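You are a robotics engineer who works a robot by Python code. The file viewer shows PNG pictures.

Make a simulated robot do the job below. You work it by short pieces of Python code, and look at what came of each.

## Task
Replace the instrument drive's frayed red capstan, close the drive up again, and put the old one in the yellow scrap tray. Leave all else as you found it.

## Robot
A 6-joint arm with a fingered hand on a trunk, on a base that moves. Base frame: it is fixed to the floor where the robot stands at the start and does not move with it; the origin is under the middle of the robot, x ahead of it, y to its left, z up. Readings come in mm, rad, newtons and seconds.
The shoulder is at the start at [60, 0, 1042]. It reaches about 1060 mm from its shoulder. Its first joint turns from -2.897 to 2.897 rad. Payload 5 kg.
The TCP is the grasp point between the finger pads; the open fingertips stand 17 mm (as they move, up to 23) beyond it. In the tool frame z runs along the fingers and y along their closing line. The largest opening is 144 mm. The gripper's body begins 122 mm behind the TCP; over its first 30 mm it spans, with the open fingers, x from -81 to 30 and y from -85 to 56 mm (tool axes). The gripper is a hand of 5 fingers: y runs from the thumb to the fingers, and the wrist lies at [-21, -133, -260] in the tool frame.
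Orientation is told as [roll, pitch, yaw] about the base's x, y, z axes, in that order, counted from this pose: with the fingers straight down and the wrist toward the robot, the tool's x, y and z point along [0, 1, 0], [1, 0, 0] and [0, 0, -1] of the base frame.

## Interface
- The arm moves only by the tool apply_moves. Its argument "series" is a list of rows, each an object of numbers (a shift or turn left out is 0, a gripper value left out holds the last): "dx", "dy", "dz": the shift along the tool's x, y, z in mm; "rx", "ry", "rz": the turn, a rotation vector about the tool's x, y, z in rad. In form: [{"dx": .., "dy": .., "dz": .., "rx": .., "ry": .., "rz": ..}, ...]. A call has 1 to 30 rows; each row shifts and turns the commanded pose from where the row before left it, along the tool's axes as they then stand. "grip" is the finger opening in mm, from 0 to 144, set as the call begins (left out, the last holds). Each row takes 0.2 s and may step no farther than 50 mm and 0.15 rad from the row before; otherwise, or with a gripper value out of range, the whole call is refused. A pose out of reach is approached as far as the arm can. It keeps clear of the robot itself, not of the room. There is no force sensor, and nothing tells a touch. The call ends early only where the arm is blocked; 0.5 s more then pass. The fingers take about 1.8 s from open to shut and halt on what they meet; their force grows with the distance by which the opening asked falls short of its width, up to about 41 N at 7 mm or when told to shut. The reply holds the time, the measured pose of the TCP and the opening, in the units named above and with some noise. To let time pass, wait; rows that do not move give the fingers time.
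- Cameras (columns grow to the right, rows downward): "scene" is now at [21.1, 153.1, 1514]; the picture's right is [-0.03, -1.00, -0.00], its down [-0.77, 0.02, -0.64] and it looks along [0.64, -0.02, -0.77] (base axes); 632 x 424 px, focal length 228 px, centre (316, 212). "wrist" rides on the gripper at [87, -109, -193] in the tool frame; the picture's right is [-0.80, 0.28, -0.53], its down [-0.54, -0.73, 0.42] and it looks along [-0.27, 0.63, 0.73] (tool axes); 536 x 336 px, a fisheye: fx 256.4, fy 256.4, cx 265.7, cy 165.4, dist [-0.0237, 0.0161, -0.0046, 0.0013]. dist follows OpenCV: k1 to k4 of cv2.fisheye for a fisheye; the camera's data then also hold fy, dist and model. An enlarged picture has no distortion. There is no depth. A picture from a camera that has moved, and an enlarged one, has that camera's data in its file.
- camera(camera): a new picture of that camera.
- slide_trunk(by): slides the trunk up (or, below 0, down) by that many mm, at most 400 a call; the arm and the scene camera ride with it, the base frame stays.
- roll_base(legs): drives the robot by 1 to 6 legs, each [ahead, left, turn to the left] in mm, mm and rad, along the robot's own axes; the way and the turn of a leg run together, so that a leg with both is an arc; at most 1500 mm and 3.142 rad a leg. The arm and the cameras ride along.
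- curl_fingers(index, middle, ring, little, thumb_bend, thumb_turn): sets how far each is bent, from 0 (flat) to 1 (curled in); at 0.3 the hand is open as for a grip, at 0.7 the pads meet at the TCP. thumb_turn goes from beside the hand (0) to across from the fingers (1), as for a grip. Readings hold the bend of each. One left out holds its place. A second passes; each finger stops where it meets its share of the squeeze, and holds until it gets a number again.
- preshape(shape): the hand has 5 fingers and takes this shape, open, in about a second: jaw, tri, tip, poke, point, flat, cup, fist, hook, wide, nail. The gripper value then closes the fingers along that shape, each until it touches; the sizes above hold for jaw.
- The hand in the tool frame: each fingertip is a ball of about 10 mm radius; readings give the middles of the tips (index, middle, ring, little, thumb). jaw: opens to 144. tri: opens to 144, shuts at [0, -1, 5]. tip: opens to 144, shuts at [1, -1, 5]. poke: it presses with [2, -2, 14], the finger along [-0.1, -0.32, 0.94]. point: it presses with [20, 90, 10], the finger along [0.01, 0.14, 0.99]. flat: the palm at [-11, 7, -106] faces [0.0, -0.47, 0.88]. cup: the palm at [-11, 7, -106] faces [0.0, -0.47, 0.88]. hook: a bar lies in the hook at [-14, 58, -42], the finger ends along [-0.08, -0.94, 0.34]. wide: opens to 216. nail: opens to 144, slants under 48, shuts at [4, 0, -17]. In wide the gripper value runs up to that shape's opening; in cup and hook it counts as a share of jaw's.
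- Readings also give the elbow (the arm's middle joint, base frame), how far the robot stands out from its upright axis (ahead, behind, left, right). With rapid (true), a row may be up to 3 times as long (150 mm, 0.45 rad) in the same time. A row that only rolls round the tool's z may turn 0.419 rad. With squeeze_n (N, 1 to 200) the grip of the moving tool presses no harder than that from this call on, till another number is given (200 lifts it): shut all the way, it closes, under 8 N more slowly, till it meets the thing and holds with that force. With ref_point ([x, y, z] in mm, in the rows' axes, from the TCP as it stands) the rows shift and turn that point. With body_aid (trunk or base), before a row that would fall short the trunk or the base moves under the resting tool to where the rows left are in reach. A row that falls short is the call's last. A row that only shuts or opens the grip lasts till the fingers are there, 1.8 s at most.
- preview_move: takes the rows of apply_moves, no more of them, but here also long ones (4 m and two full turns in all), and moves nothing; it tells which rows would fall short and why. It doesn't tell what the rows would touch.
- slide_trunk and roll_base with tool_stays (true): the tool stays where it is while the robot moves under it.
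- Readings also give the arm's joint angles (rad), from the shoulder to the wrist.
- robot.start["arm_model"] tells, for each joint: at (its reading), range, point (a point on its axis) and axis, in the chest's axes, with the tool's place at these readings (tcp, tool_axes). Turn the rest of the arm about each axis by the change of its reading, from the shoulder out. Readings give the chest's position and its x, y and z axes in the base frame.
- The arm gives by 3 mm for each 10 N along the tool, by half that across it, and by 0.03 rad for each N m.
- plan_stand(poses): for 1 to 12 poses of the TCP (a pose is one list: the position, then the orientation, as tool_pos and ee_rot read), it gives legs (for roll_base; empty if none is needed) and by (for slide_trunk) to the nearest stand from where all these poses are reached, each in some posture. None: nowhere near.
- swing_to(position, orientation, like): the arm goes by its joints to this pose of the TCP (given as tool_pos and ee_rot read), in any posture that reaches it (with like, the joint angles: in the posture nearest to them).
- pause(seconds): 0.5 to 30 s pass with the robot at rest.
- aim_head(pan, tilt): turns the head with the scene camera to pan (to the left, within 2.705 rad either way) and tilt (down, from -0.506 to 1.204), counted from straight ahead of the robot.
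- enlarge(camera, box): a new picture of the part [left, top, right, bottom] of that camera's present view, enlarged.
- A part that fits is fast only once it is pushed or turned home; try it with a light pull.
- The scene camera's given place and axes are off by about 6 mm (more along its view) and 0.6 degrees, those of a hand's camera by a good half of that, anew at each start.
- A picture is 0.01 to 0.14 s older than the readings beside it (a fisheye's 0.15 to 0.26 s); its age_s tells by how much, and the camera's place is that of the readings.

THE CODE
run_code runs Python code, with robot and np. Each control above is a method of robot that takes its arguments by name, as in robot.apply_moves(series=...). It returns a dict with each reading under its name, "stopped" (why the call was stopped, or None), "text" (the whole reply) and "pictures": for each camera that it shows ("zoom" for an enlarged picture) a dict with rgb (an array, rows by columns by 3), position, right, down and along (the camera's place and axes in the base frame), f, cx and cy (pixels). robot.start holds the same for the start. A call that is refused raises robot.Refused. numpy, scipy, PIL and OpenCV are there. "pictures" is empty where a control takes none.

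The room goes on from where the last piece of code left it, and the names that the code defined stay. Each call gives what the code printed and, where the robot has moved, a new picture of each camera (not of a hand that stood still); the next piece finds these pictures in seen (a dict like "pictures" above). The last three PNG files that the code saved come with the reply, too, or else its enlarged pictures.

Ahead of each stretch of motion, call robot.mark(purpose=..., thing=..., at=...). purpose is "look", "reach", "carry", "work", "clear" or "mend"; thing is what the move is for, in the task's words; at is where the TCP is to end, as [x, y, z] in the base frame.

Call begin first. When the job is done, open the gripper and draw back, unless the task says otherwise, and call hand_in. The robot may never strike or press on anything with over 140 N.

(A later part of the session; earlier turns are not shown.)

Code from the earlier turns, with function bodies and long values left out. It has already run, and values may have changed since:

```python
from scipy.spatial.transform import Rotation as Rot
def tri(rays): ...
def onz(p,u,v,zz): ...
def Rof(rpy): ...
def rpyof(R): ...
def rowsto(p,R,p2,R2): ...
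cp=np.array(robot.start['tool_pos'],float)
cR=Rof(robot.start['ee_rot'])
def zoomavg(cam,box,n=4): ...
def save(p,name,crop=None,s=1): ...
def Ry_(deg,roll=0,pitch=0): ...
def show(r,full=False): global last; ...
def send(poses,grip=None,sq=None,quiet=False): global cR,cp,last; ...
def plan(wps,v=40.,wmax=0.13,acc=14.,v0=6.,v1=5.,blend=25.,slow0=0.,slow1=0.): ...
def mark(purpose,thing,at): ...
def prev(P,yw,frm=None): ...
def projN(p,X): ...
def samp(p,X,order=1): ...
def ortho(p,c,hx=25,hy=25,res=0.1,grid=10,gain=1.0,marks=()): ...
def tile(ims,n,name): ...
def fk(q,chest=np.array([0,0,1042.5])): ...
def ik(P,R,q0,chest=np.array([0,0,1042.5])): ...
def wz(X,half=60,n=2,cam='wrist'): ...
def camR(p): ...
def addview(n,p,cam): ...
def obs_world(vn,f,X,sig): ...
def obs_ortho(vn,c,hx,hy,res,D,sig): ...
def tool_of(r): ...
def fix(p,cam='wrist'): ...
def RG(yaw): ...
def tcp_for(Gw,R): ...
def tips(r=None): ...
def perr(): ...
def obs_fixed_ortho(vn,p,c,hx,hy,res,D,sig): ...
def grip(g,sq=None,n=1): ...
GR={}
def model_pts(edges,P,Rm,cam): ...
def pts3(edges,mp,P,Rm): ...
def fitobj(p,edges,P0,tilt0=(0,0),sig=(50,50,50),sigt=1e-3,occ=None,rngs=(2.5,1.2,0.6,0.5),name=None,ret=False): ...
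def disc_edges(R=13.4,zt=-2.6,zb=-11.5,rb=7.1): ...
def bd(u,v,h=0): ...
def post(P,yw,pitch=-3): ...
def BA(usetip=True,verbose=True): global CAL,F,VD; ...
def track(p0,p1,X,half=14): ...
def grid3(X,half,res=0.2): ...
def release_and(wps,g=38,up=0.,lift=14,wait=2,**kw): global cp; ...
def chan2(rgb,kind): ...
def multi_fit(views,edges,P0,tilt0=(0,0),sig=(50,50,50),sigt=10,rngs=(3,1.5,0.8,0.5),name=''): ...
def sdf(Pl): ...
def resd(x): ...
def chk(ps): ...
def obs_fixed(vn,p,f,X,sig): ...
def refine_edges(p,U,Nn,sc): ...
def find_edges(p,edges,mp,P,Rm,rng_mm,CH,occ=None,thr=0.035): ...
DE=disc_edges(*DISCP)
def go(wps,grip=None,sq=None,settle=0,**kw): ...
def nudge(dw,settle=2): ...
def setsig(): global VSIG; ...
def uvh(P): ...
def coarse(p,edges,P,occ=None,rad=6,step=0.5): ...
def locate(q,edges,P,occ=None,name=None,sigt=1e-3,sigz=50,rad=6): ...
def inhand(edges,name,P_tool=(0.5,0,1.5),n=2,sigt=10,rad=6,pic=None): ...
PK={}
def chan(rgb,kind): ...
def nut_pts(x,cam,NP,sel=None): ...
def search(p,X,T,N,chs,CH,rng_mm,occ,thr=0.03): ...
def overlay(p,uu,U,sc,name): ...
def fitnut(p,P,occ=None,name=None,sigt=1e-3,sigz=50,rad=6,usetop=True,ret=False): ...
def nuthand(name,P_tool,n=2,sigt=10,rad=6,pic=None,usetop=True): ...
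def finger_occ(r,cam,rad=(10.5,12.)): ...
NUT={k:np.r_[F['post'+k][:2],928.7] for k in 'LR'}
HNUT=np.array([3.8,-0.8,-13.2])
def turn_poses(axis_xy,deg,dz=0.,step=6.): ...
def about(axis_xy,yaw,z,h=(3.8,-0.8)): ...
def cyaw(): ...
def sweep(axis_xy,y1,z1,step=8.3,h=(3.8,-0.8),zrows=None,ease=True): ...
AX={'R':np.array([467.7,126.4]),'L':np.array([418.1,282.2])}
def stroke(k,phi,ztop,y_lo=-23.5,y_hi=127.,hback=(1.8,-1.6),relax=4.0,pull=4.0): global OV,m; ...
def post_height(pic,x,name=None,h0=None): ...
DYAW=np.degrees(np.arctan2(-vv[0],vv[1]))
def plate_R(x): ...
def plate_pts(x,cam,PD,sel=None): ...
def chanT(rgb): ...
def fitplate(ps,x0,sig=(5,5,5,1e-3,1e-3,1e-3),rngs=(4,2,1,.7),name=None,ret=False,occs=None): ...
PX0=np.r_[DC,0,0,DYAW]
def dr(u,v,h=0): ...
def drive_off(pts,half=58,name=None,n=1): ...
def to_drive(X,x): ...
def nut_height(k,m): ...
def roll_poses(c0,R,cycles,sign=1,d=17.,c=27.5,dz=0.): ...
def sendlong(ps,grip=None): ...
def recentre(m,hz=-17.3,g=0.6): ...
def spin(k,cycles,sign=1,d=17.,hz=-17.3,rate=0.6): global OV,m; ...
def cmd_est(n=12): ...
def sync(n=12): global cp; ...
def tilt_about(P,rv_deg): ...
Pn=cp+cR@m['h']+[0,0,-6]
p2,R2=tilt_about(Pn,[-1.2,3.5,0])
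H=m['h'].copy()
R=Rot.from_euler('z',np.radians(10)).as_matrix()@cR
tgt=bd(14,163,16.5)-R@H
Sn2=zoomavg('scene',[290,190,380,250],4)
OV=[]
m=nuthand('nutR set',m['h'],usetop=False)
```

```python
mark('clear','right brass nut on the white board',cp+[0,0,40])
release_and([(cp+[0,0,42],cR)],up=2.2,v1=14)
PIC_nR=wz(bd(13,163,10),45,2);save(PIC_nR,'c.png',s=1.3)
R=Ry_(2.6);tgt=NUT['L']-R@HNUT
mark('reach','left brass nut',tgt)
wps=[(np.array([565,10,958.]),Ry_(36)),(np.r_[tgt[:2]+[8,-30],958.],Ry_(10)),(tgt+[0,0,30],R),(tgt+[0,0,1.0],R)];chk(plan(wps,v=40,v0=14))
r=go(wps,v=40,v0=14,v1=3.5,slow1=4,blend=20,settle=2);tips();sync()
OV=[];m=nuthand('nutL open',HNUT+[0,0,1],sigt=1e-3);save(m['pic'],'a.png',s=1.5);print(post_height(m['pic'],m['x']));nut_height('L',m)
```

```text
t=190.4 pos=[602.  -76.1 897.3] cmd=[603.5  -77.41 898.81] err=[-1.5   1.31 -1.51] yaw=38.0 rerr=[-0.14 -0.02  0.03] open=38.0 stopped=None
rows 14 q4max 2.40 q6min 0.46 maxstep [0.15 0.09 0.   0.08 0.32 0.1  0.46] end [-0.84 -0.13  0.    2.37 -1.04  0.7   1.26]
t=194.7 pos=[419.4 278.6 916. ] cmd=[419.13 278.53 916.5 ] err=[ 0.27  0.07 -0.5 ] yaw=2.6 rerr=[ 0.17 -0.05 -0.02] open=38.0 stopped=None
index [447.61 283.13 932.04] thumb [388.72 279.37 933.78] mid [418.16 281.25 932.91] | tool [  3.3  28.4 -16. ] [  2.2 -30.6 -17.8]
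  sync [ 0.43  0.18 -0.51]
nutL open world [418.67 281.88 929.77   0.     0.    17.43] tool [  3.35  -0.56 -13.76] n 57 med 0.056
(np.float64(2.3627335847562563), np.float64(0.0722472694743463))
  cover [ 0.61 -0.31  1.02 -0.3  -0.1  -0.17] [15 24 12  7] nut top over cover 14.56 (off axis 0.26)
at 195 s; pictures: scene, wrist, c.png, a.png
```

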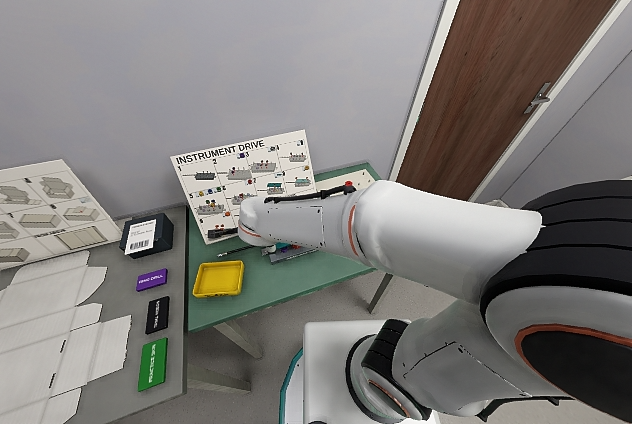

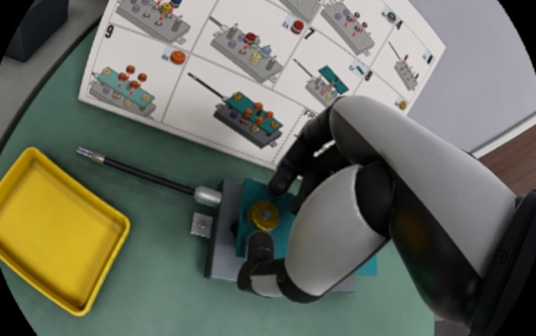

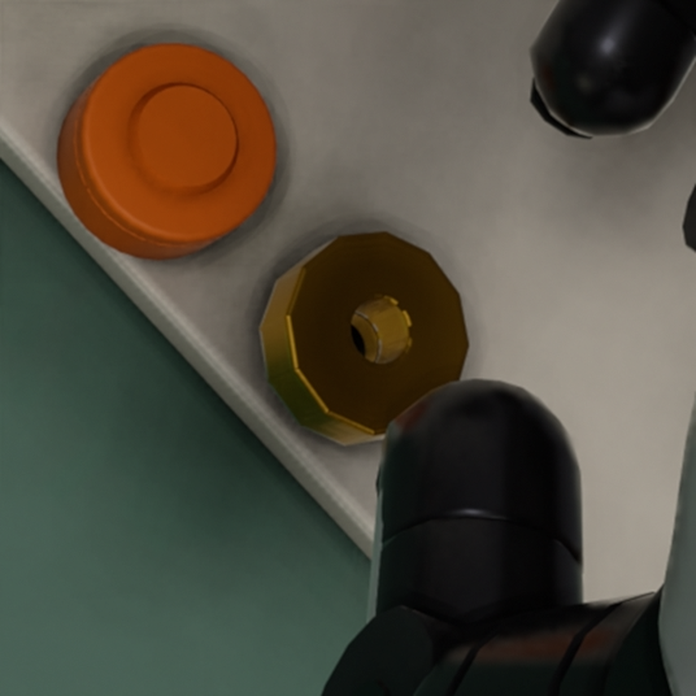

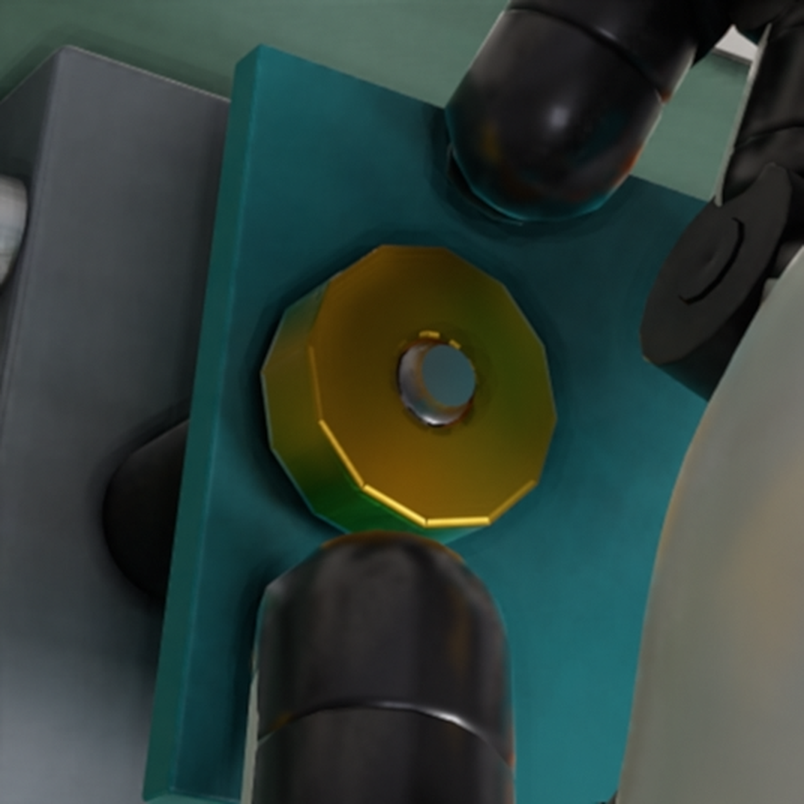

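```python
mark('work','unscrew the left brass nut',cp+[0,0,6])
grip(0,20)
ps=sweep(AX['L'],32.6,cp[2]+0.1,step=6,h=(3.5,-0.8));send(ps);tips()
send([(cp+[0,0,-0.5],cR)]*3,grip=34);sync()
OV=[];m=nuthand('nutL open',HNUT,sigt=1e-3);print(post_height(m['pic'],m['x']));nut_height('L',m);print(last['joint angles'])
def spin(k,cycles,sign=1,d=17.,hz=-17.3,rate=0.6):
    global m,OV
    c0,cc=recentre(m,hz)
    ps=roll_poses(c0,cR,cycles,sign=sign,d=d,c=cc,dz=sign*rate*cycles)
    sendlong(ps+[ps[-1]]*2);tips();sync()
    OV=[];m=nuthand('rolled',(3,-.8,hz),sigt=1e-3);h=nut_height(k,m);print('  post',post_height(m['pic'],m['x'])[0])
    save(m['pic'],'c.png',s=1.5);return h
spin('L',3,hz=-14.8,rate=0.1)
```

```text
t=196.2 pos=[419.9 279.1 916. ] cmd=[419.56 278.7  915.99] err=[0.34 0.4  0.01] yaw=2.6 rerr=[ 0.11  0.01 -0.02] open=20.1 stopped=None
index [437.93 283.38 931.21] thumb [396.79 281.03 933.61] mid [417.36 282.21 932.41] | tool [  3.5  18.2 -15.2] [  3.  -23.  -17.6]
t=198.0 pos=[421.9 280.5 918.2] cmd=[420.66 279.68 916.09] err=[1.24 0.82 2.11] yaw=32.6 rerr=[-0.37 -0.17  0.  ] open=19.5 stopped=None
index [435.3  293.35 933.36] thumb [401.94 271.09 936.3 ] mid [418.62 282.22 934.83] | tool [  3.5  18.2 -15.2] [  2.7 -21.9 -18.1]
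t=199.6 pos=[420.2 279.7 915.1] cmd=[420.66 279.68 915.59] err=[-0.46  0.02 -0.49] yaw=32.5 rerr=[-0.46 -0.02 -0.06] open=34.3 stopped=None
  sync [-0.12  0.38 -0.25]
nutL open world [419.32 283.2  928.03   0.     0.    15.32] tool [  3.33   1.09 -12.96] n 57 med 0.033
(np.float64(2.396424478519748), np.float64(0.0364753376096526))
  cover [ 1.32  0.18 -0.46  0.05 -0.18 -0.09] [15 23 18 12] nut top over cover 13.69 (off axis 0.80)
[-0.634, -0.183, 0.0, 2.414, -0.241, 0.314, 0.127]
t=209.9 pos=[421.4 281.5 914.1] cmd=[421.44 280.76 914.53] err=[-0.04  0.74 -0.43] yaw=32.5 rerr=[-0.23 -0.28 -0.11] open=33.6 stopped=None
index [442.82 298.81 930.24] thumb [395.92 268.95 931.33] mid [419.37 283.88 930.78] | tool [  3.   27.4 -16.1] [  3.  -28.2 -17.3]
  sync [-0.01 -0.38 -0.16]
rolled world [417.52 282.49 931.17   0.     0.     9.96] tool [  2.82  -2.7  -17.1 ] n 48 med 0.027
  cover [-0.07 -0.51 -0.76  0.05 -0.09 -0.11] [15 22 17 12] nut top over cover 16.49 (off axis 0.73)
  post -0.35971319051395767
at 210 s; pictures: scene, wrist, c.png
```

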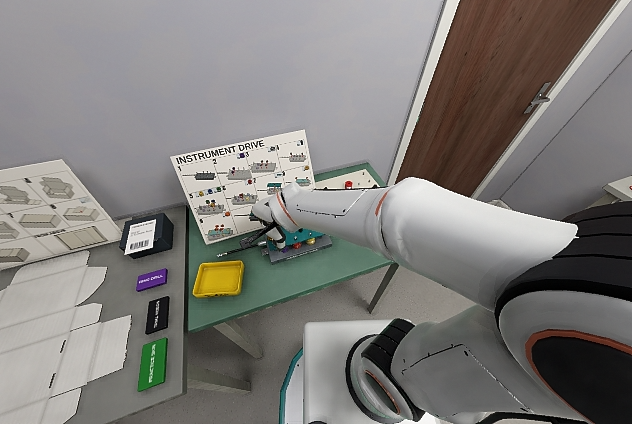

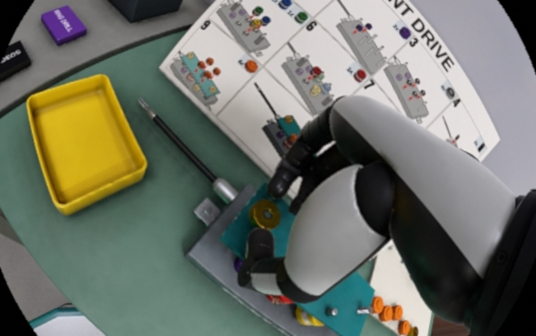

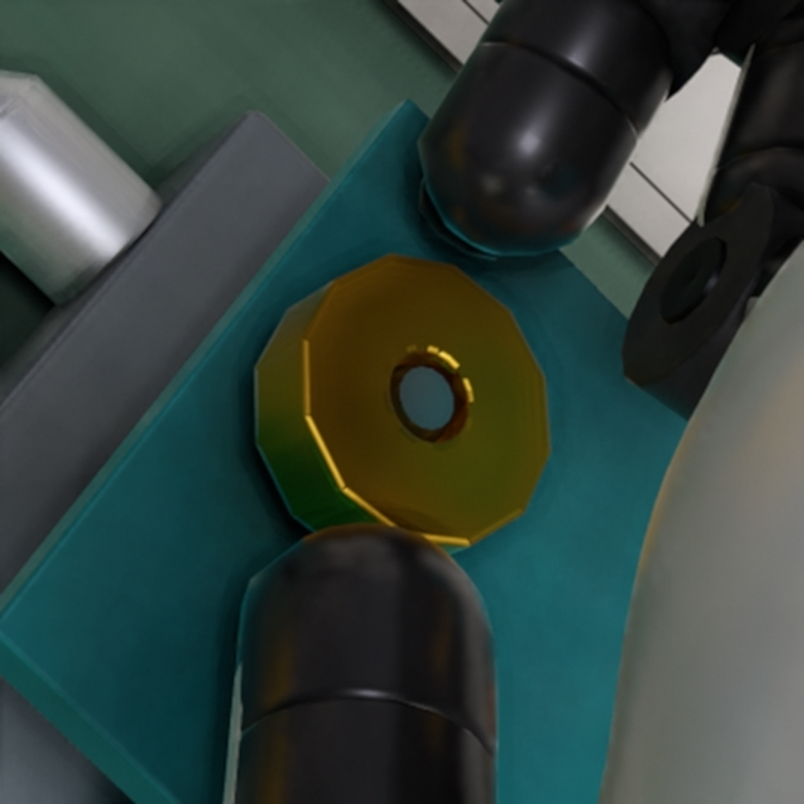

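```python
spin('L',3,hz=-16.5,rate=0.7)
```

```text
t=220.3 pos=[422.7 278.9 914.9] cmd=[420.48 279.29 916.83] err=[ 2.22 -0.39 -1.93] yaw=32.5 rerr=[-0.22 -0.07 -0.11] open=34.5 stopped=None
index [444.18 296.21 930.96] thumb [397.85 266.95 932.31] mid [421.01 281.58 931.64] | tool [  3.   27.4 -16.1] [  3.2 -27.4 -17.4]
  sync [-0.04 -0.05 -1.91]
rolled world [418.33 284.31 933.22   0.     0.    -9.9 ] tool [  6.84  -0.8  -18.35] n 56 med 0.046
  cover [ 0.39  1.28  0.19 -0.14 -0.09 -0.04] [15 23 19 13] nut top over cover 18.44 (off axis 0.77)
  post -2.4674450304971742
at 220 s; pictures: scene, wrist, c.png
```

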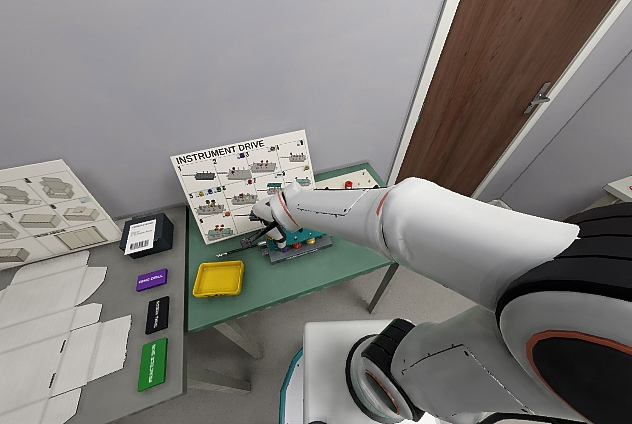

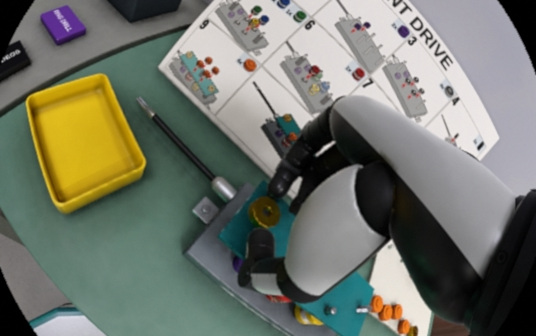

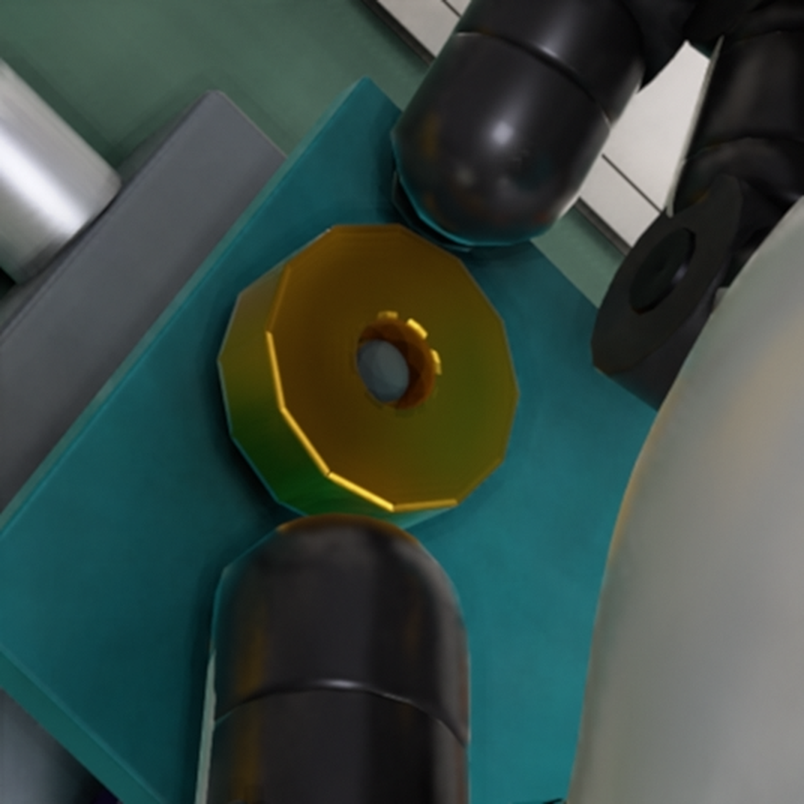

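```python
def send(poses,grip=None,sq=None,quiet=False):
    global cp,cR,last
    rows=[];p,R=cp.copy(),cR.copy()
    for p2,R2 in poses:
        w=rowsto(p,R,p2,R2);w={k:round(v,1 if k[0]=='d' else 3) for k,v in w.items()}
        if max(abs(w[k]) for k in('rx','ry','rz'))<0.0015: w.update(rx=0.,ry=0.,rz=0.)
        rows.append(w);p=p+R@np.array([w['dx'],w['dy'],w['dz']]);R=R@Rot.from_rotvec([w['rx'],w['ry'],w['rz']]).as_matrix()
    kw={}
    if grip is not None: kw['grip']=float(grip)
    if sq is not None: kw['squeeze_n']=sq
    r=robot.apply_moves(series=rows,**kw);cp,cR=p,R;last=r
    if not quiet or r['stopped']: show(r)
    if r['stopped']: print('STOPPED',r['text'])
    return r
nudge(cR@((m['h']-np.array([3.6,-1.0,-13.8]))*[0.8,0.8,0.8]),settle=1)
grip(0,15)
ax=(cp+cR@np.array([3.8,-0.8,0]))[:2]
ps=turn_poses(ax,25,dz=0.8,step=6.5);ps+=[(ps[-1][0]+[0,0,z_],ps[-1][1]) for z_ in(1.5,3,4.5)]
send(ps+[ps[-1]]*2);tips();sync()
OV=[];m=nuthand('pulled',HNUT,sigt=5);h1=nut_height('L',m)
save(m['pic'],'c.png',s=1.5);tile(OV,1,'b.png')
```

```text
t=221.0 pos=[419.2 281.3 918.9] cmd=[419.21 281.55 918.52] err=[-0.01 -0.25  0.38] yaw=32.5 rerr=[-0.22 -0.07 -0.11] open=34.5 stopped=None
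t=222.1 pos=[420.9 281.9 918.6] cmd=[419.21 281.55 918.52] err=[1.69 0.35 0.08] yaw=32.5 rerr=[-0.22 -0.07 -0.11] open=22.8 stopped=None
index [435.01 295.71 935.66] thumb [400.49 273.03 938.51] mid [417.75 284.37 937.09] | tool [  4.   19.3 -17.1] [  3.4 -22.  -19.9]
t=224.1 pos=[420.8 281.9 921.8] cmd=[420.13 282.9  923.82] err=[ 0.67 -1.   -2.02] yaw=57.7 rerr=[-0.25  0.36  0.12] open=18.6 stopped=None
index [427.52 300.49 936.98] thumb [406.69 264.35 940.06] mid [417.11 282.42 938.52] | tool [  4.3  19.2 -15.3] [  2.6 -22.5 -18.1]
  sync [ 0.6   0.4  -0.34]
pulled world [417.67 282.52 933.36   0.64   0.76 -13.51] tool [  3.01  -1.23 -11.54] n 38 med 0.018
  cover [-0.17  0.39 -0.15 -0.12 -0.03 -0.02] [23 13 44  0] nut top over cover 18.81 (off axis 0.01)
at 224 s; pictures: scene, wrist, c.png, b.png
```

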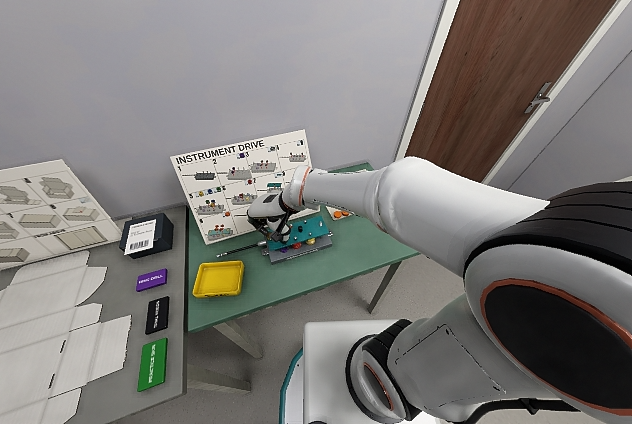

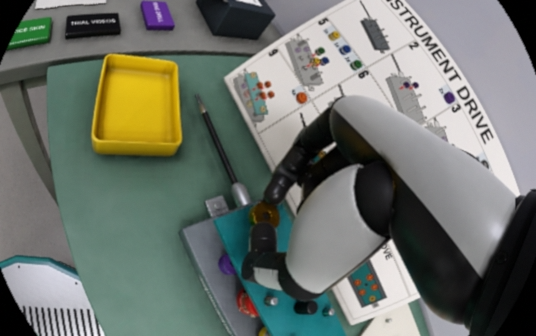

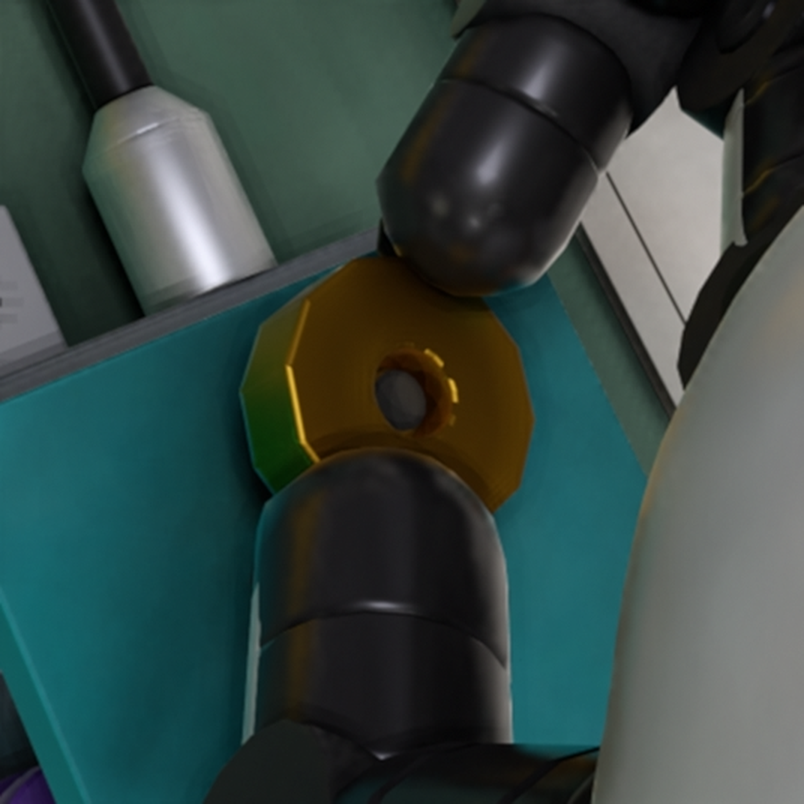

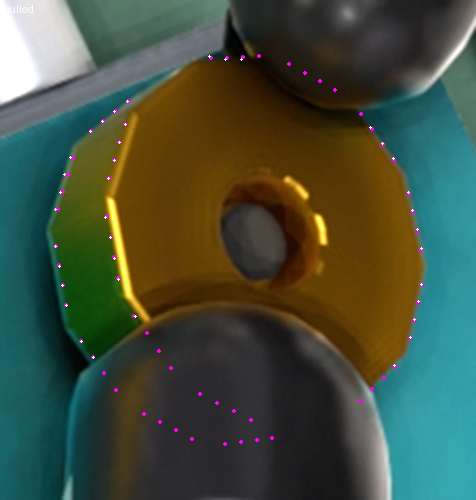

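```python
ax=(cp+cR@np.array([3.6,-0.9,0]))[:2]
ps=turn_poses(ax,55,dz=0.6,step=7);chk(ps)
send(ps+[ps[-1]]*2);tips();sync()
OV=[];m=nuthand('pulled',m['h'],sigt=5);h1=nut_height('L',m)
save(m['pic'],'c.png',s=1.5);tile(OV,1,'b.png')
```

```text
rows 8 q4max 2.34 q6min 0.54 maxstep [0.03 0.04 0.   0.05 0.06 0.1  0.22] end [-0.38  0.18  0.    1.99  0.37  1.31 -2.34]
t=226.6 pos=[421.4 285.4 923.1] cmd=[420.16 286.67 924.08] err=[ 1.24 -1.27 -0.98] yaw=112.6 rerr=[ 0.12 -0.14  0.06] open=17.3 stopped=None
index [410.   300.67 937.3 ] thumb [425.98 263.89 940.37] mid [417.99 282.28 938.84] | tool [  4.6  18.5 -14.2] [  4.  -21.6 -17.3]
  sync [-0.21  0.12  0.2 ]
pulled world [418.33 283.66 935.22   0.65   1.82   8.65] tool [  3.47  -0.41 -12.14] n 35 med 0.034
  cover [-0.13  1.3  -0.75 -0.14 -0.08 -0.2 ] [29 18 43  0] nut top over cover 21.86 (off axis 0.07)
at 227 s; pictures: scene, wrist, c.png, b.png
```

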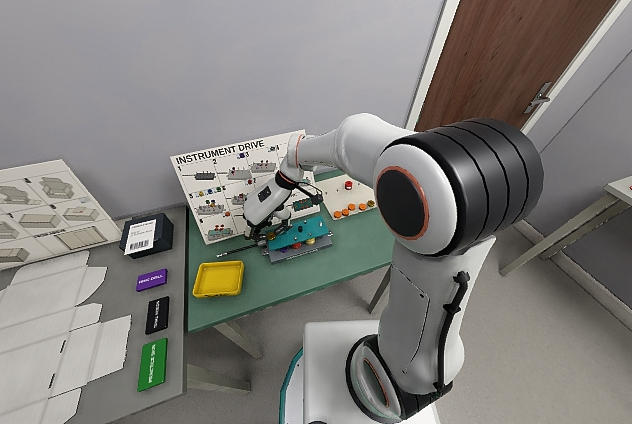

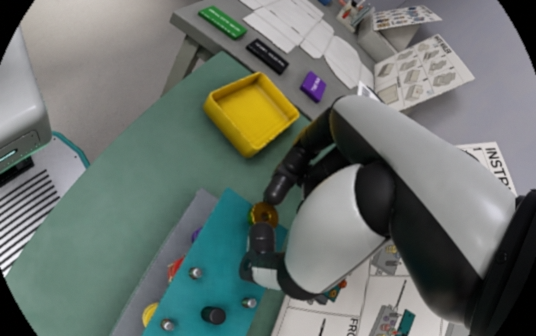

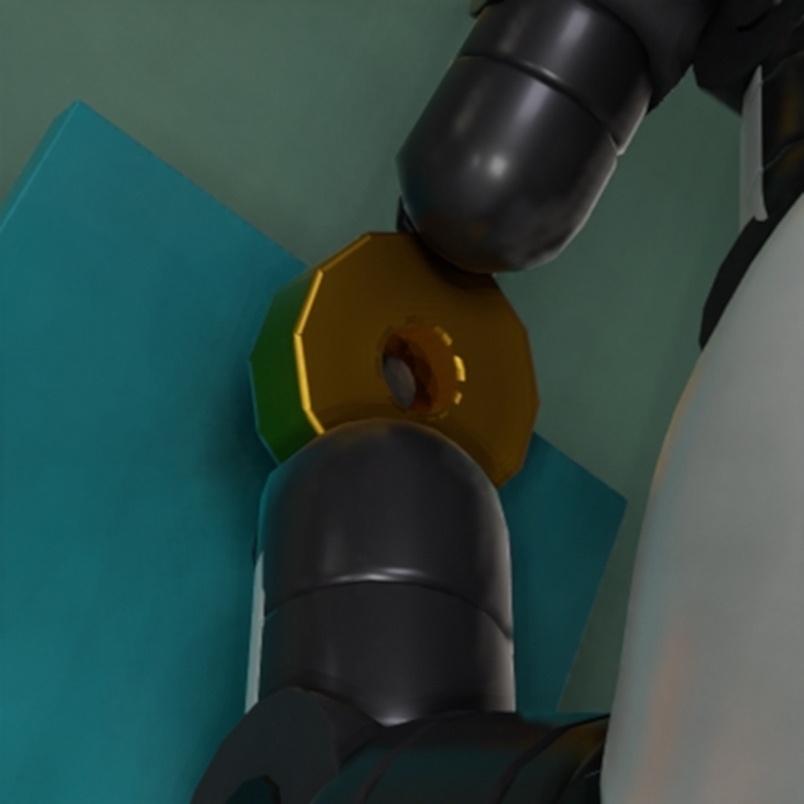

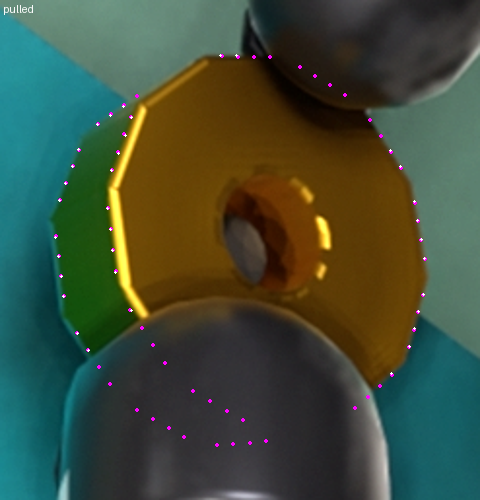

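```python
H=np.array([4.5,-1.0,-12.5]);R=Ry_(38,pitch=-1)
tgt=bd(14,200,16.5)-R@H
mark('carry','left brass nut to the white board',tgt)
wps=[(cp+[0,0,32],cR),(np.r_[tgt[:2]+[-15,25],948.],Ry_(42)),(tgt+[0,0,45],R),(tgt,R)]
r=go(wps,v=40,acc=10,v0=3,slow0=10,v1=3,slow1=3,blend=20,settle=2);tips();sync()
OV=[];m=nuthand('nutL set',H,usetop=False);print(uvh(m['x']));save(m['pic'],'a.png',s=1.5)
Wq=wz(bd(13,150,10),45,2)
x,info=fitnut(fix(Wq),bd(13.5,163,14),name='nutR',usetop=False);print('nutR',x,uvh(x),info);PK['nutR']=x
x,info=locate(fix(Wq),DE,bd(13,126,14),name='FR');print('FR',x,uvh(x),info);PK['FR']=x[:3]
tile(OV,3,'b.png')
Sn3=zoomavg('scene',[256,208,346,268],6);save(Sn3,'c.png',s=2)
```

```text
t=231.4 pos=[ 618.6 -111.1  861.7] cmd=[ 616.7  -111.05  860.74] err=[ 1.9  -0.05  0.96] yaw=38.0 rerr=[0.05 0.04 0.  ] open=16.5 stopped=None
index [630.57 -96.44 876.02] thumb [ 598.73 -122.83  878.32] mid [ 614.65 -109.64  877.17] | tool [  4.2  18.7 -14. ] [  3.  -22.6 -17. ]
  sync [ 0.53 -0.05  0.44]
nutL set world [ 615.55 -110.96  873.87   -4.      0.19   27.47] tool [  2.    -2.11 -12.21] n 28 med 0.033
[ 15.57 203.44  17.1 ]
nutR [600.25 -74.87 872.9   -0.     0.    -2.34] [ 13.39 164.3   16.14] {'n': 48, 'med': np.float64(0.026237663890609785)}
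FR [587.18 -39.69 871.22   0.     0.  ] [ 12.99 126.77  14.45] {'n': 151, 'med': np.float64(0.06499311805862047)}
at 231 s; pictures: scene, wrist, a.png, b.png, c.png
```

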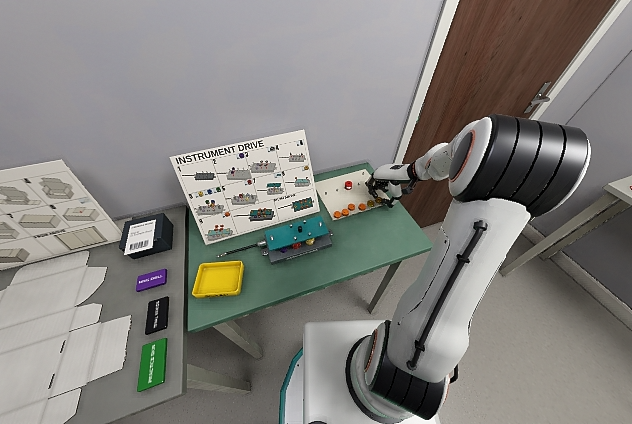

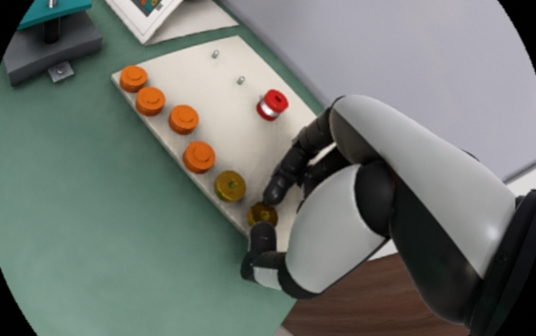

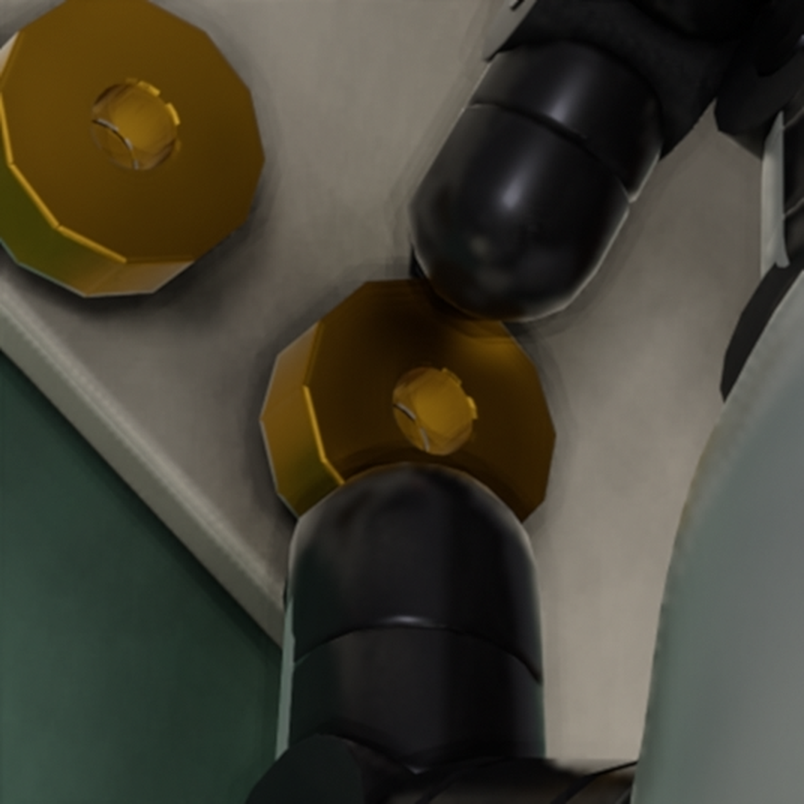

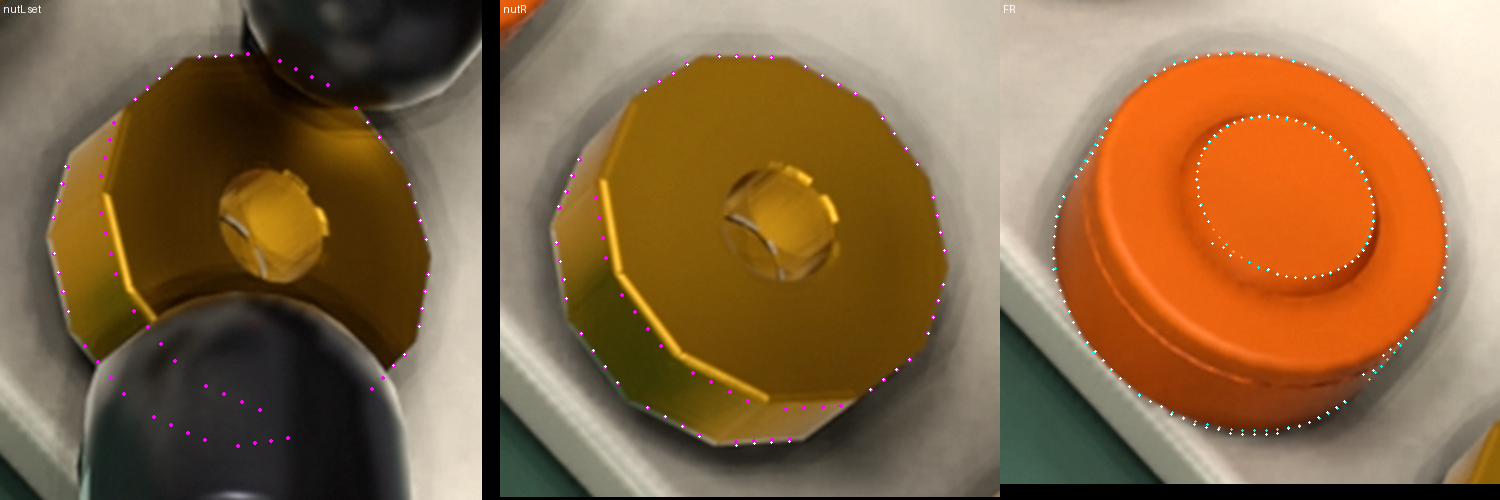

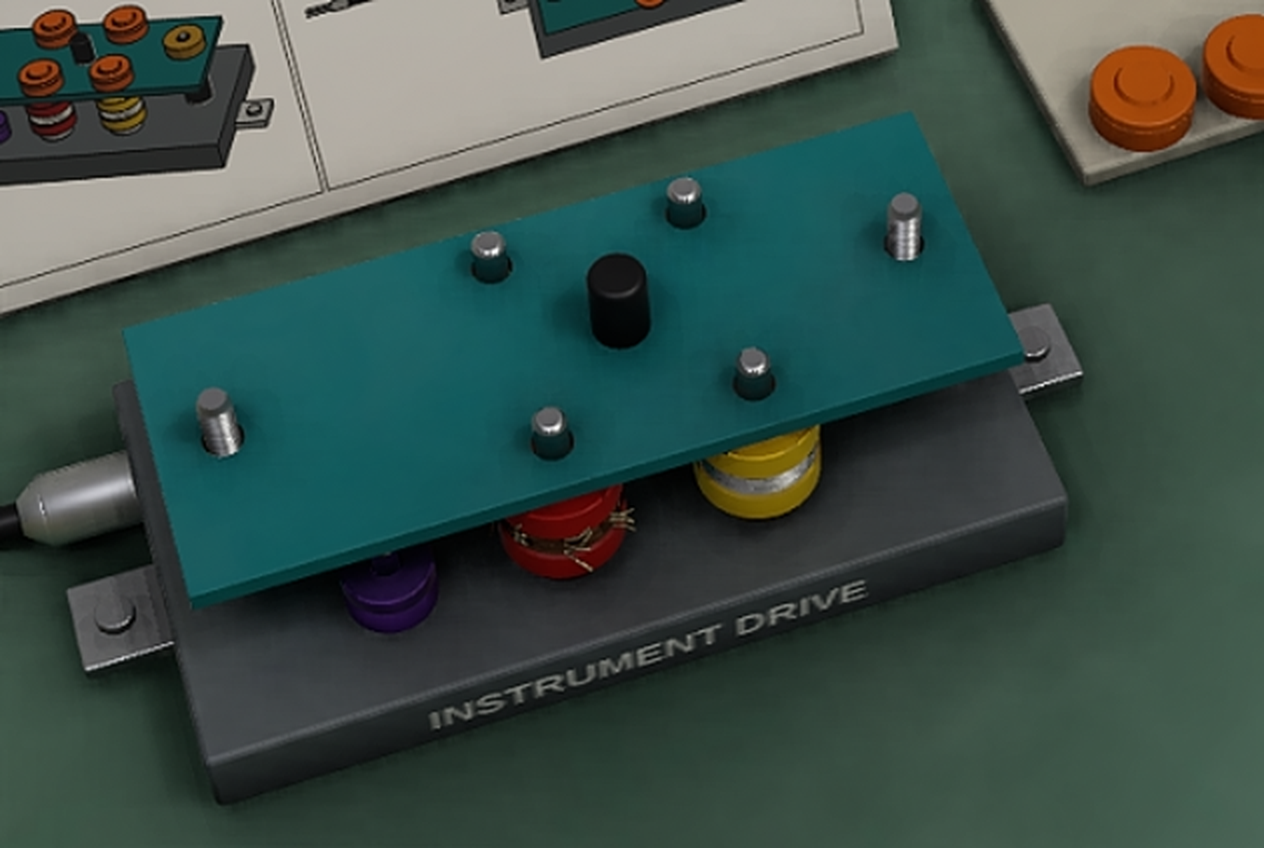

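```python
send([(cp+[0,0,-1.8],cR)])
mark('clear','left brass nut on the white board',cp+[0,0,45])
release_and([(cp+[0,0,48],cR)],up=1.0,v1=12)
KN=dr(0.2,-12,19.6);R=Ry_(DYAW+90,pitch=-3.5);HK=np.array([0.5,-0.5,0.0])
tgt=KN-R@HK;print(tgt)
mark('reach','knob of the teal cover',tgt)
r=robot.preshape(shape='tip');show(r)
PIC_nL=wz(bd(13,200,10),45,2);save(PIC_nL,'c.png',s=1.3)
wps=[(np.array([590,-60,972.]),Ry_(52)),(tgt+[0,0,40],R),(tgt+[0,0,8],R)];chk(plan(wps,v=38,v0=12))
r=go(wps,grip=28,v=38,v0=12,v1=4,slow1=4,blend=22,settle=2);tips();sync()
Wk=wz(KN,45,2);save(Wk,'a.png',s=1.5)
OV=[];xk,info=drive_off([dr(0,60),dr(-10,0),dr(-10,-60)],name='cover');print(xk-PX0,info);tile(OV,3,'b.png')
```

```text
t=232.0 pos=[ 618.9 -111.2  861.4] cmd=[ 617.25 -111.08  859.38] err=[ 1.65 -0.12  2.02] yaw=38.0 rerr=[0.05 0.04 0.  ] open=16.5 stopped=None
t=234.3 pos=[ 616.5 -110.2  906.7] cmd=[ 617.23 -111.08  907.39] err=[-0.73  0.88 -0.69] yaw=38.0 rerr=[-0.04 -0.03  0.  ] open=37.2 stopped=None
[446.96 193.38 934.06]
t=235.2 pos=[ 616.5 -110.2  906.7] cmd=[ 617.23 -111.08  907.39] err=[-0.73  0.88 -0.69] yaw=38.0 rerr=[-0.04 -0.03  0.  ] open=138.3 stopped=None
rows 13 q4max 2.00 q6min 0.96 maxstep [0.08 0.04 0.   0.03 0.07 0.1  0.08] end [-0.13  0.15  0.    2.    0.31  1.48 -2.52]
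t=239.0 pos=[445.5 194.2 941.6] cmd=[446.94 193.37 942.11] err=[-1.44  0.83 -0.51] yaw=107.8 rerr=[-0.11 -0.19  0.15] open=27.9 stopped=None
index [437.64 217.07 937.49] thumb [452.42 170.43 936.45] mid [445.03 193.75 936.97] | tool [ 0.5 23.9  5.5] [  0.7 -25.    3.7]
  sync [-0.69 -0.06 -0.97]
[ 0.46  1.72  0.99  0.14 -0.24 -0.15] {'n': array([56, 16, 88, 22]), 'med': np.float64(0.04752811029781064)}
at 239 s; pictures: scene, wrist, c.png, a.png, b.png
```

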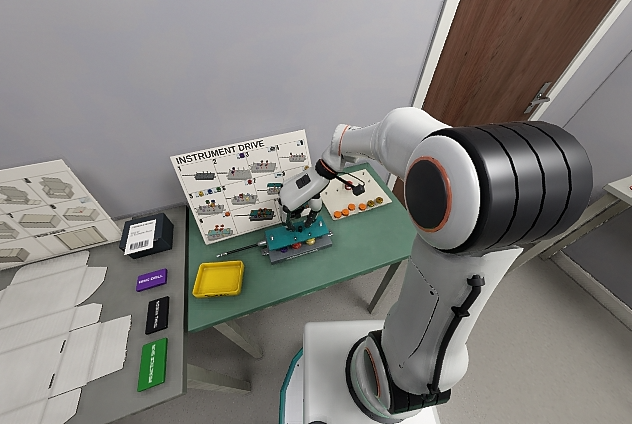

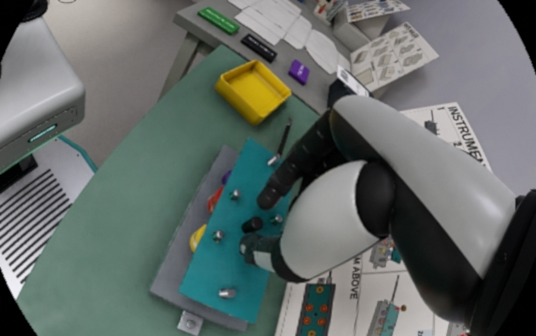

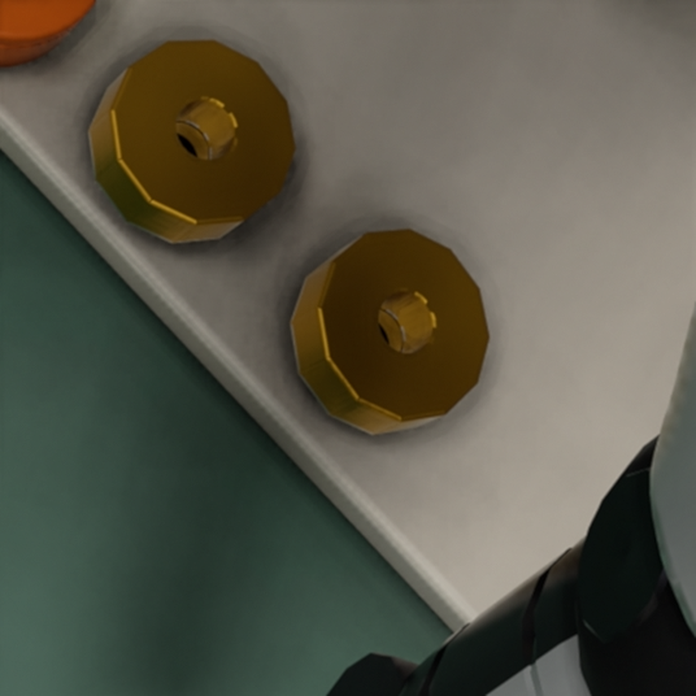

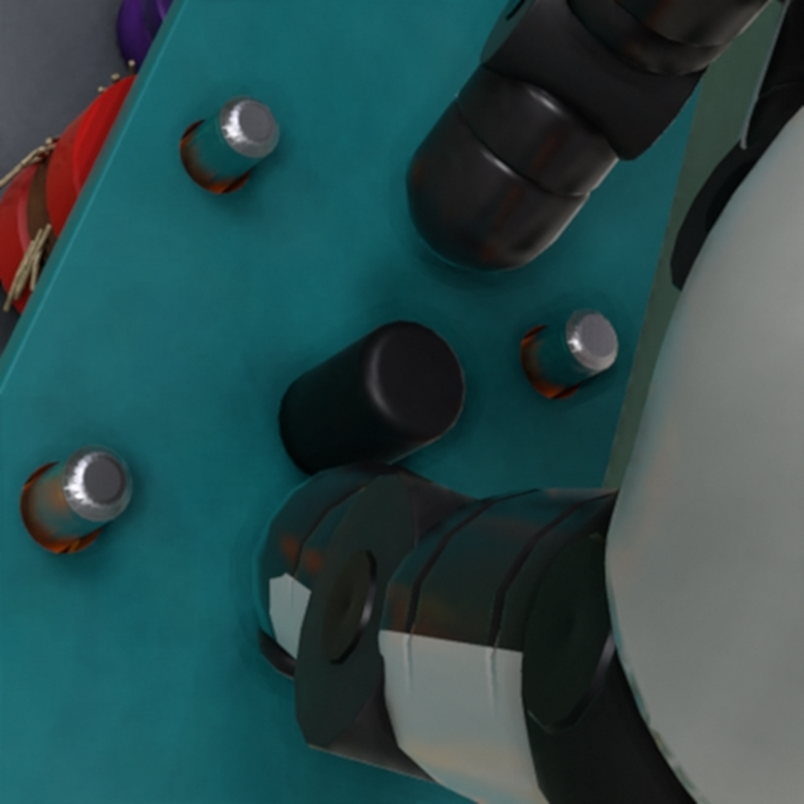

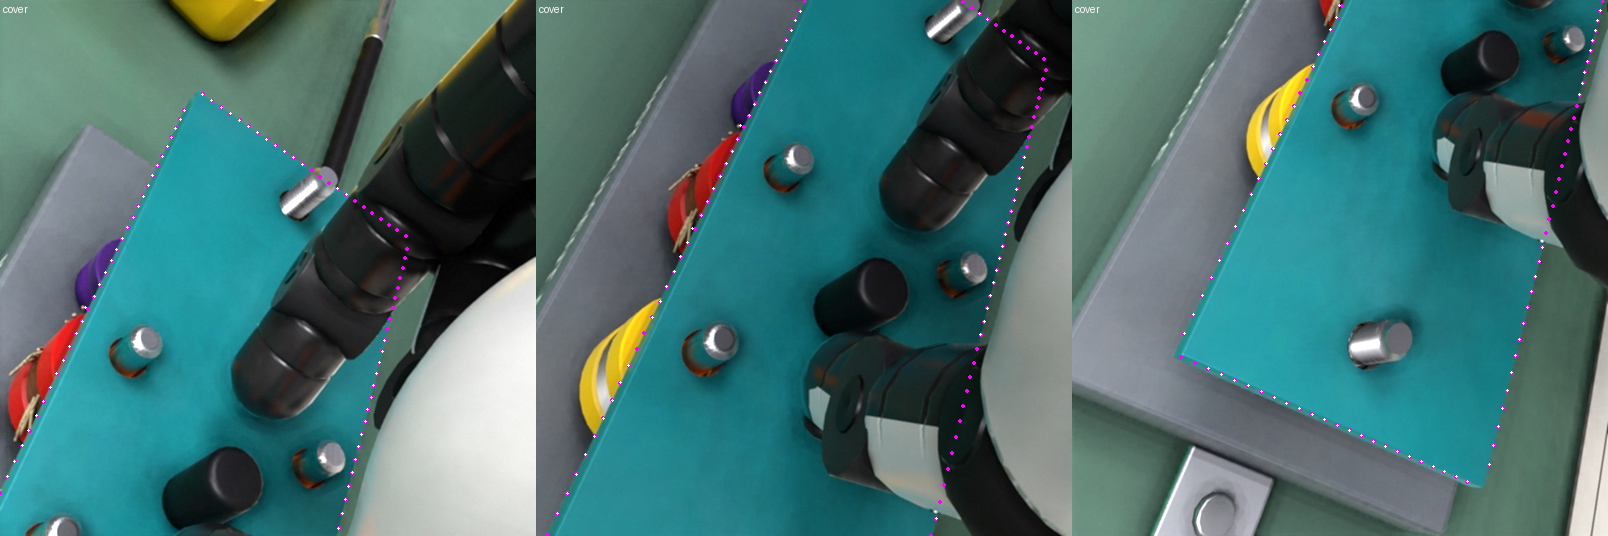

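```python
def knob_of(x): return x[:3]+plate_R(x)@np.array([0.2,-12,19.6])
def plate_meas(x0,name='cover',sig=(5,5,5,3,3,3),rngs=(4,2,1,.7),n=1):
    Rm=plate_R(x0);pts=[x0[:3]+Rm@np.array(p) for p in[(0,60,0),(-10,0,0),(-10,-60,0)]]
    ps=[fix(wz(P,58,n)) for P in pts]
    x,info=fitplate(ps,x0,sig=sig,name=name,rngs=rngs,occs=[finger_occ(last,ps[0]['position'])]*3)
    tp,tR=tool_of(last);h=tR.T@(knob_of(x)-tp)
    print(name,x,'knob in tool',h,info['n'],'%.3f'%info['med']);return dict(x=x,h=h,ps=ps,Rt=tR.T@plate_R(x),pt=tR.T@(x[:3]-tp))
tp,tR=tool_of(last);h=tR.T@(knob_of(xk)-tp);print(h)
HK=np.array([0.7,-0.6,0.2])
go([(cp+cR@(h-HK),cR)],v=4,v0=4,v1=2.5,settle=2);tips()
OV=[];mp_=plate_meas(xk);tile(OV,3,'b.png')
```

```text
[-1.46 -0.63  6.58]
t=240.5 pos=[448.9 195.1 935.8] cmd=[448.23 194.35 934.75] err=[0.67 0.75 1.05] yaw=107.8 rerr=[-0.11 -0.19  0.15] open=27.9 stopped=None
index [441.04 217.97 931.69] thumb [455.82 171.33 930.65] mid [448.43 194.65 931.17] | tool [ 0.5 23.9  5.5] [  0.7 -25.    3.7]
cover [442.89 204.48 914.32  -0.02  -0.34  17.52] knob in tool [ 2.83 -1.3   1.77] [53 16 84 23] 0.043
at 240 s; pictures: scene, wrist, b.png
```

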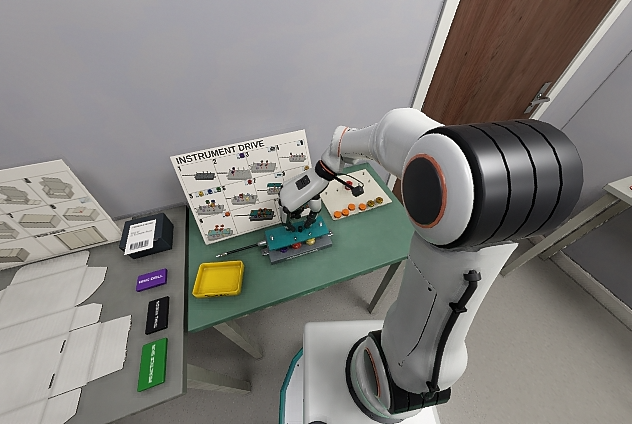

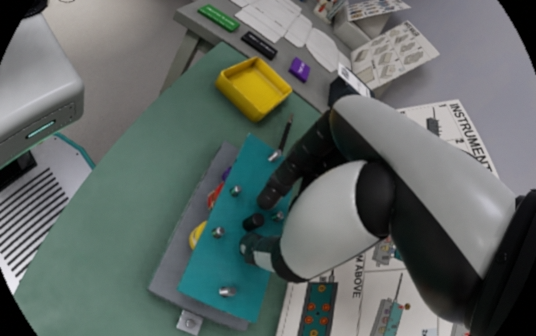

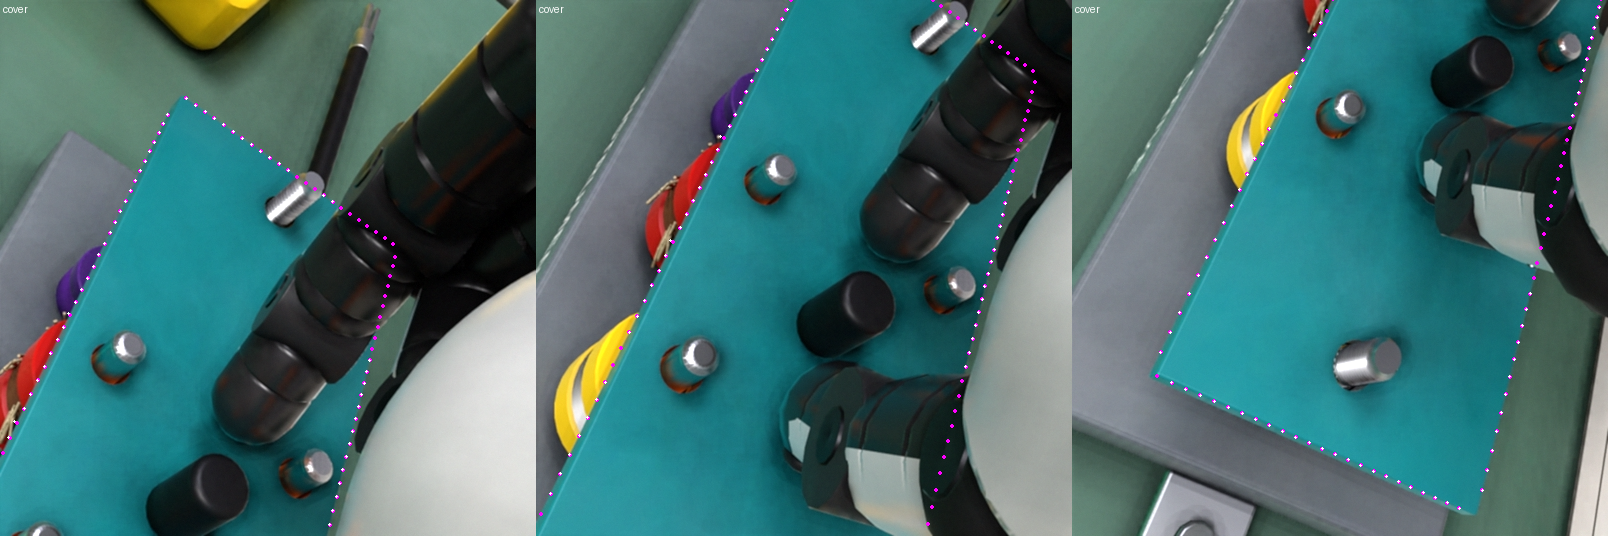

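```python
nudge(cR@((mp_['h']-HK)*0.75));OV=[];mp_=plate_meas(mp_['x'])
if abs(mp_['h'][0]-HK[0])<1.3:
    mark('work','lift the teal cover off its posts',cp+[0,0,35])
    grip(0,25);mp_=plate_meas(mp_['x']);GR['plate']=dict(cp=cp.copy(),cR=cR.copy(),m=mp_,r=last)
    go([(cp+[0,0,6],cR)],v=2,v0=2,v1=2,settle=2);tips()
    OV=[];mp_=plate_meas(mp_['x']+[0,0,4,0,0,0],rngs=(6,3,1.5,.7))
tile(OV,3,'b.png')
```

```text
t=241.1 pos=[447.2 194.3 934. ] cmd=[446.83 193.46 933.52] err=[0.37 0.84 0.48] yaw=107.8 rerr=[-0.11 -0.19  0.15] open=27.9 stopped=None
cover [442.11 204.12 914.27   0.07   0.13  17.6 ] knob in tool [ 1.65 -1.14  0.08] [43 16 83 23] 0.045
t=242.6 pos=[446.8 191.4 931.9] cmd=[446.83 193.46 933.52] err=[-0.03 -2.06 -1.62] yaw=107.7 rerr=[-0.25  0.06 -0.01] open=10.5 stopped=None
index [435.02 197.72 928.76] thumb [453.48 180.62 928.09] mid [444.25 189.17 928.42] | tool [9.3 9.4 3.7] [ -3.1 -12.5   3.1]
cover [439.62 202.37 913.53   0.21  -0.07  17.52] knob in tool [ 3.39  0.64 -1.16] [46 13 84 23] 0.044
t=244.1 pos=[439.8 189.1 938.2] cmd=[446.82 193.49 939.53] err=[-7.02 -4.39 -1.33] yaw=107.8 rerr=[-0.46  0.35  0.13] open=0.0 stopped=None
index [437.46 181.65 937.68] thumb [448.12 179.45 934.81] mid [442.79 180.55 936.25] | tool [ 4.5 -6.4  0.2] [ -5.  -11.9   2.7]
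cover [441.21 206.16 915.88  -1.37   4.1   17.58] knob in tool [-8.21  3.67  2.92] [25 12 89 22] 0.040
at 244 s; pictures: scene, wrist, b.png
```

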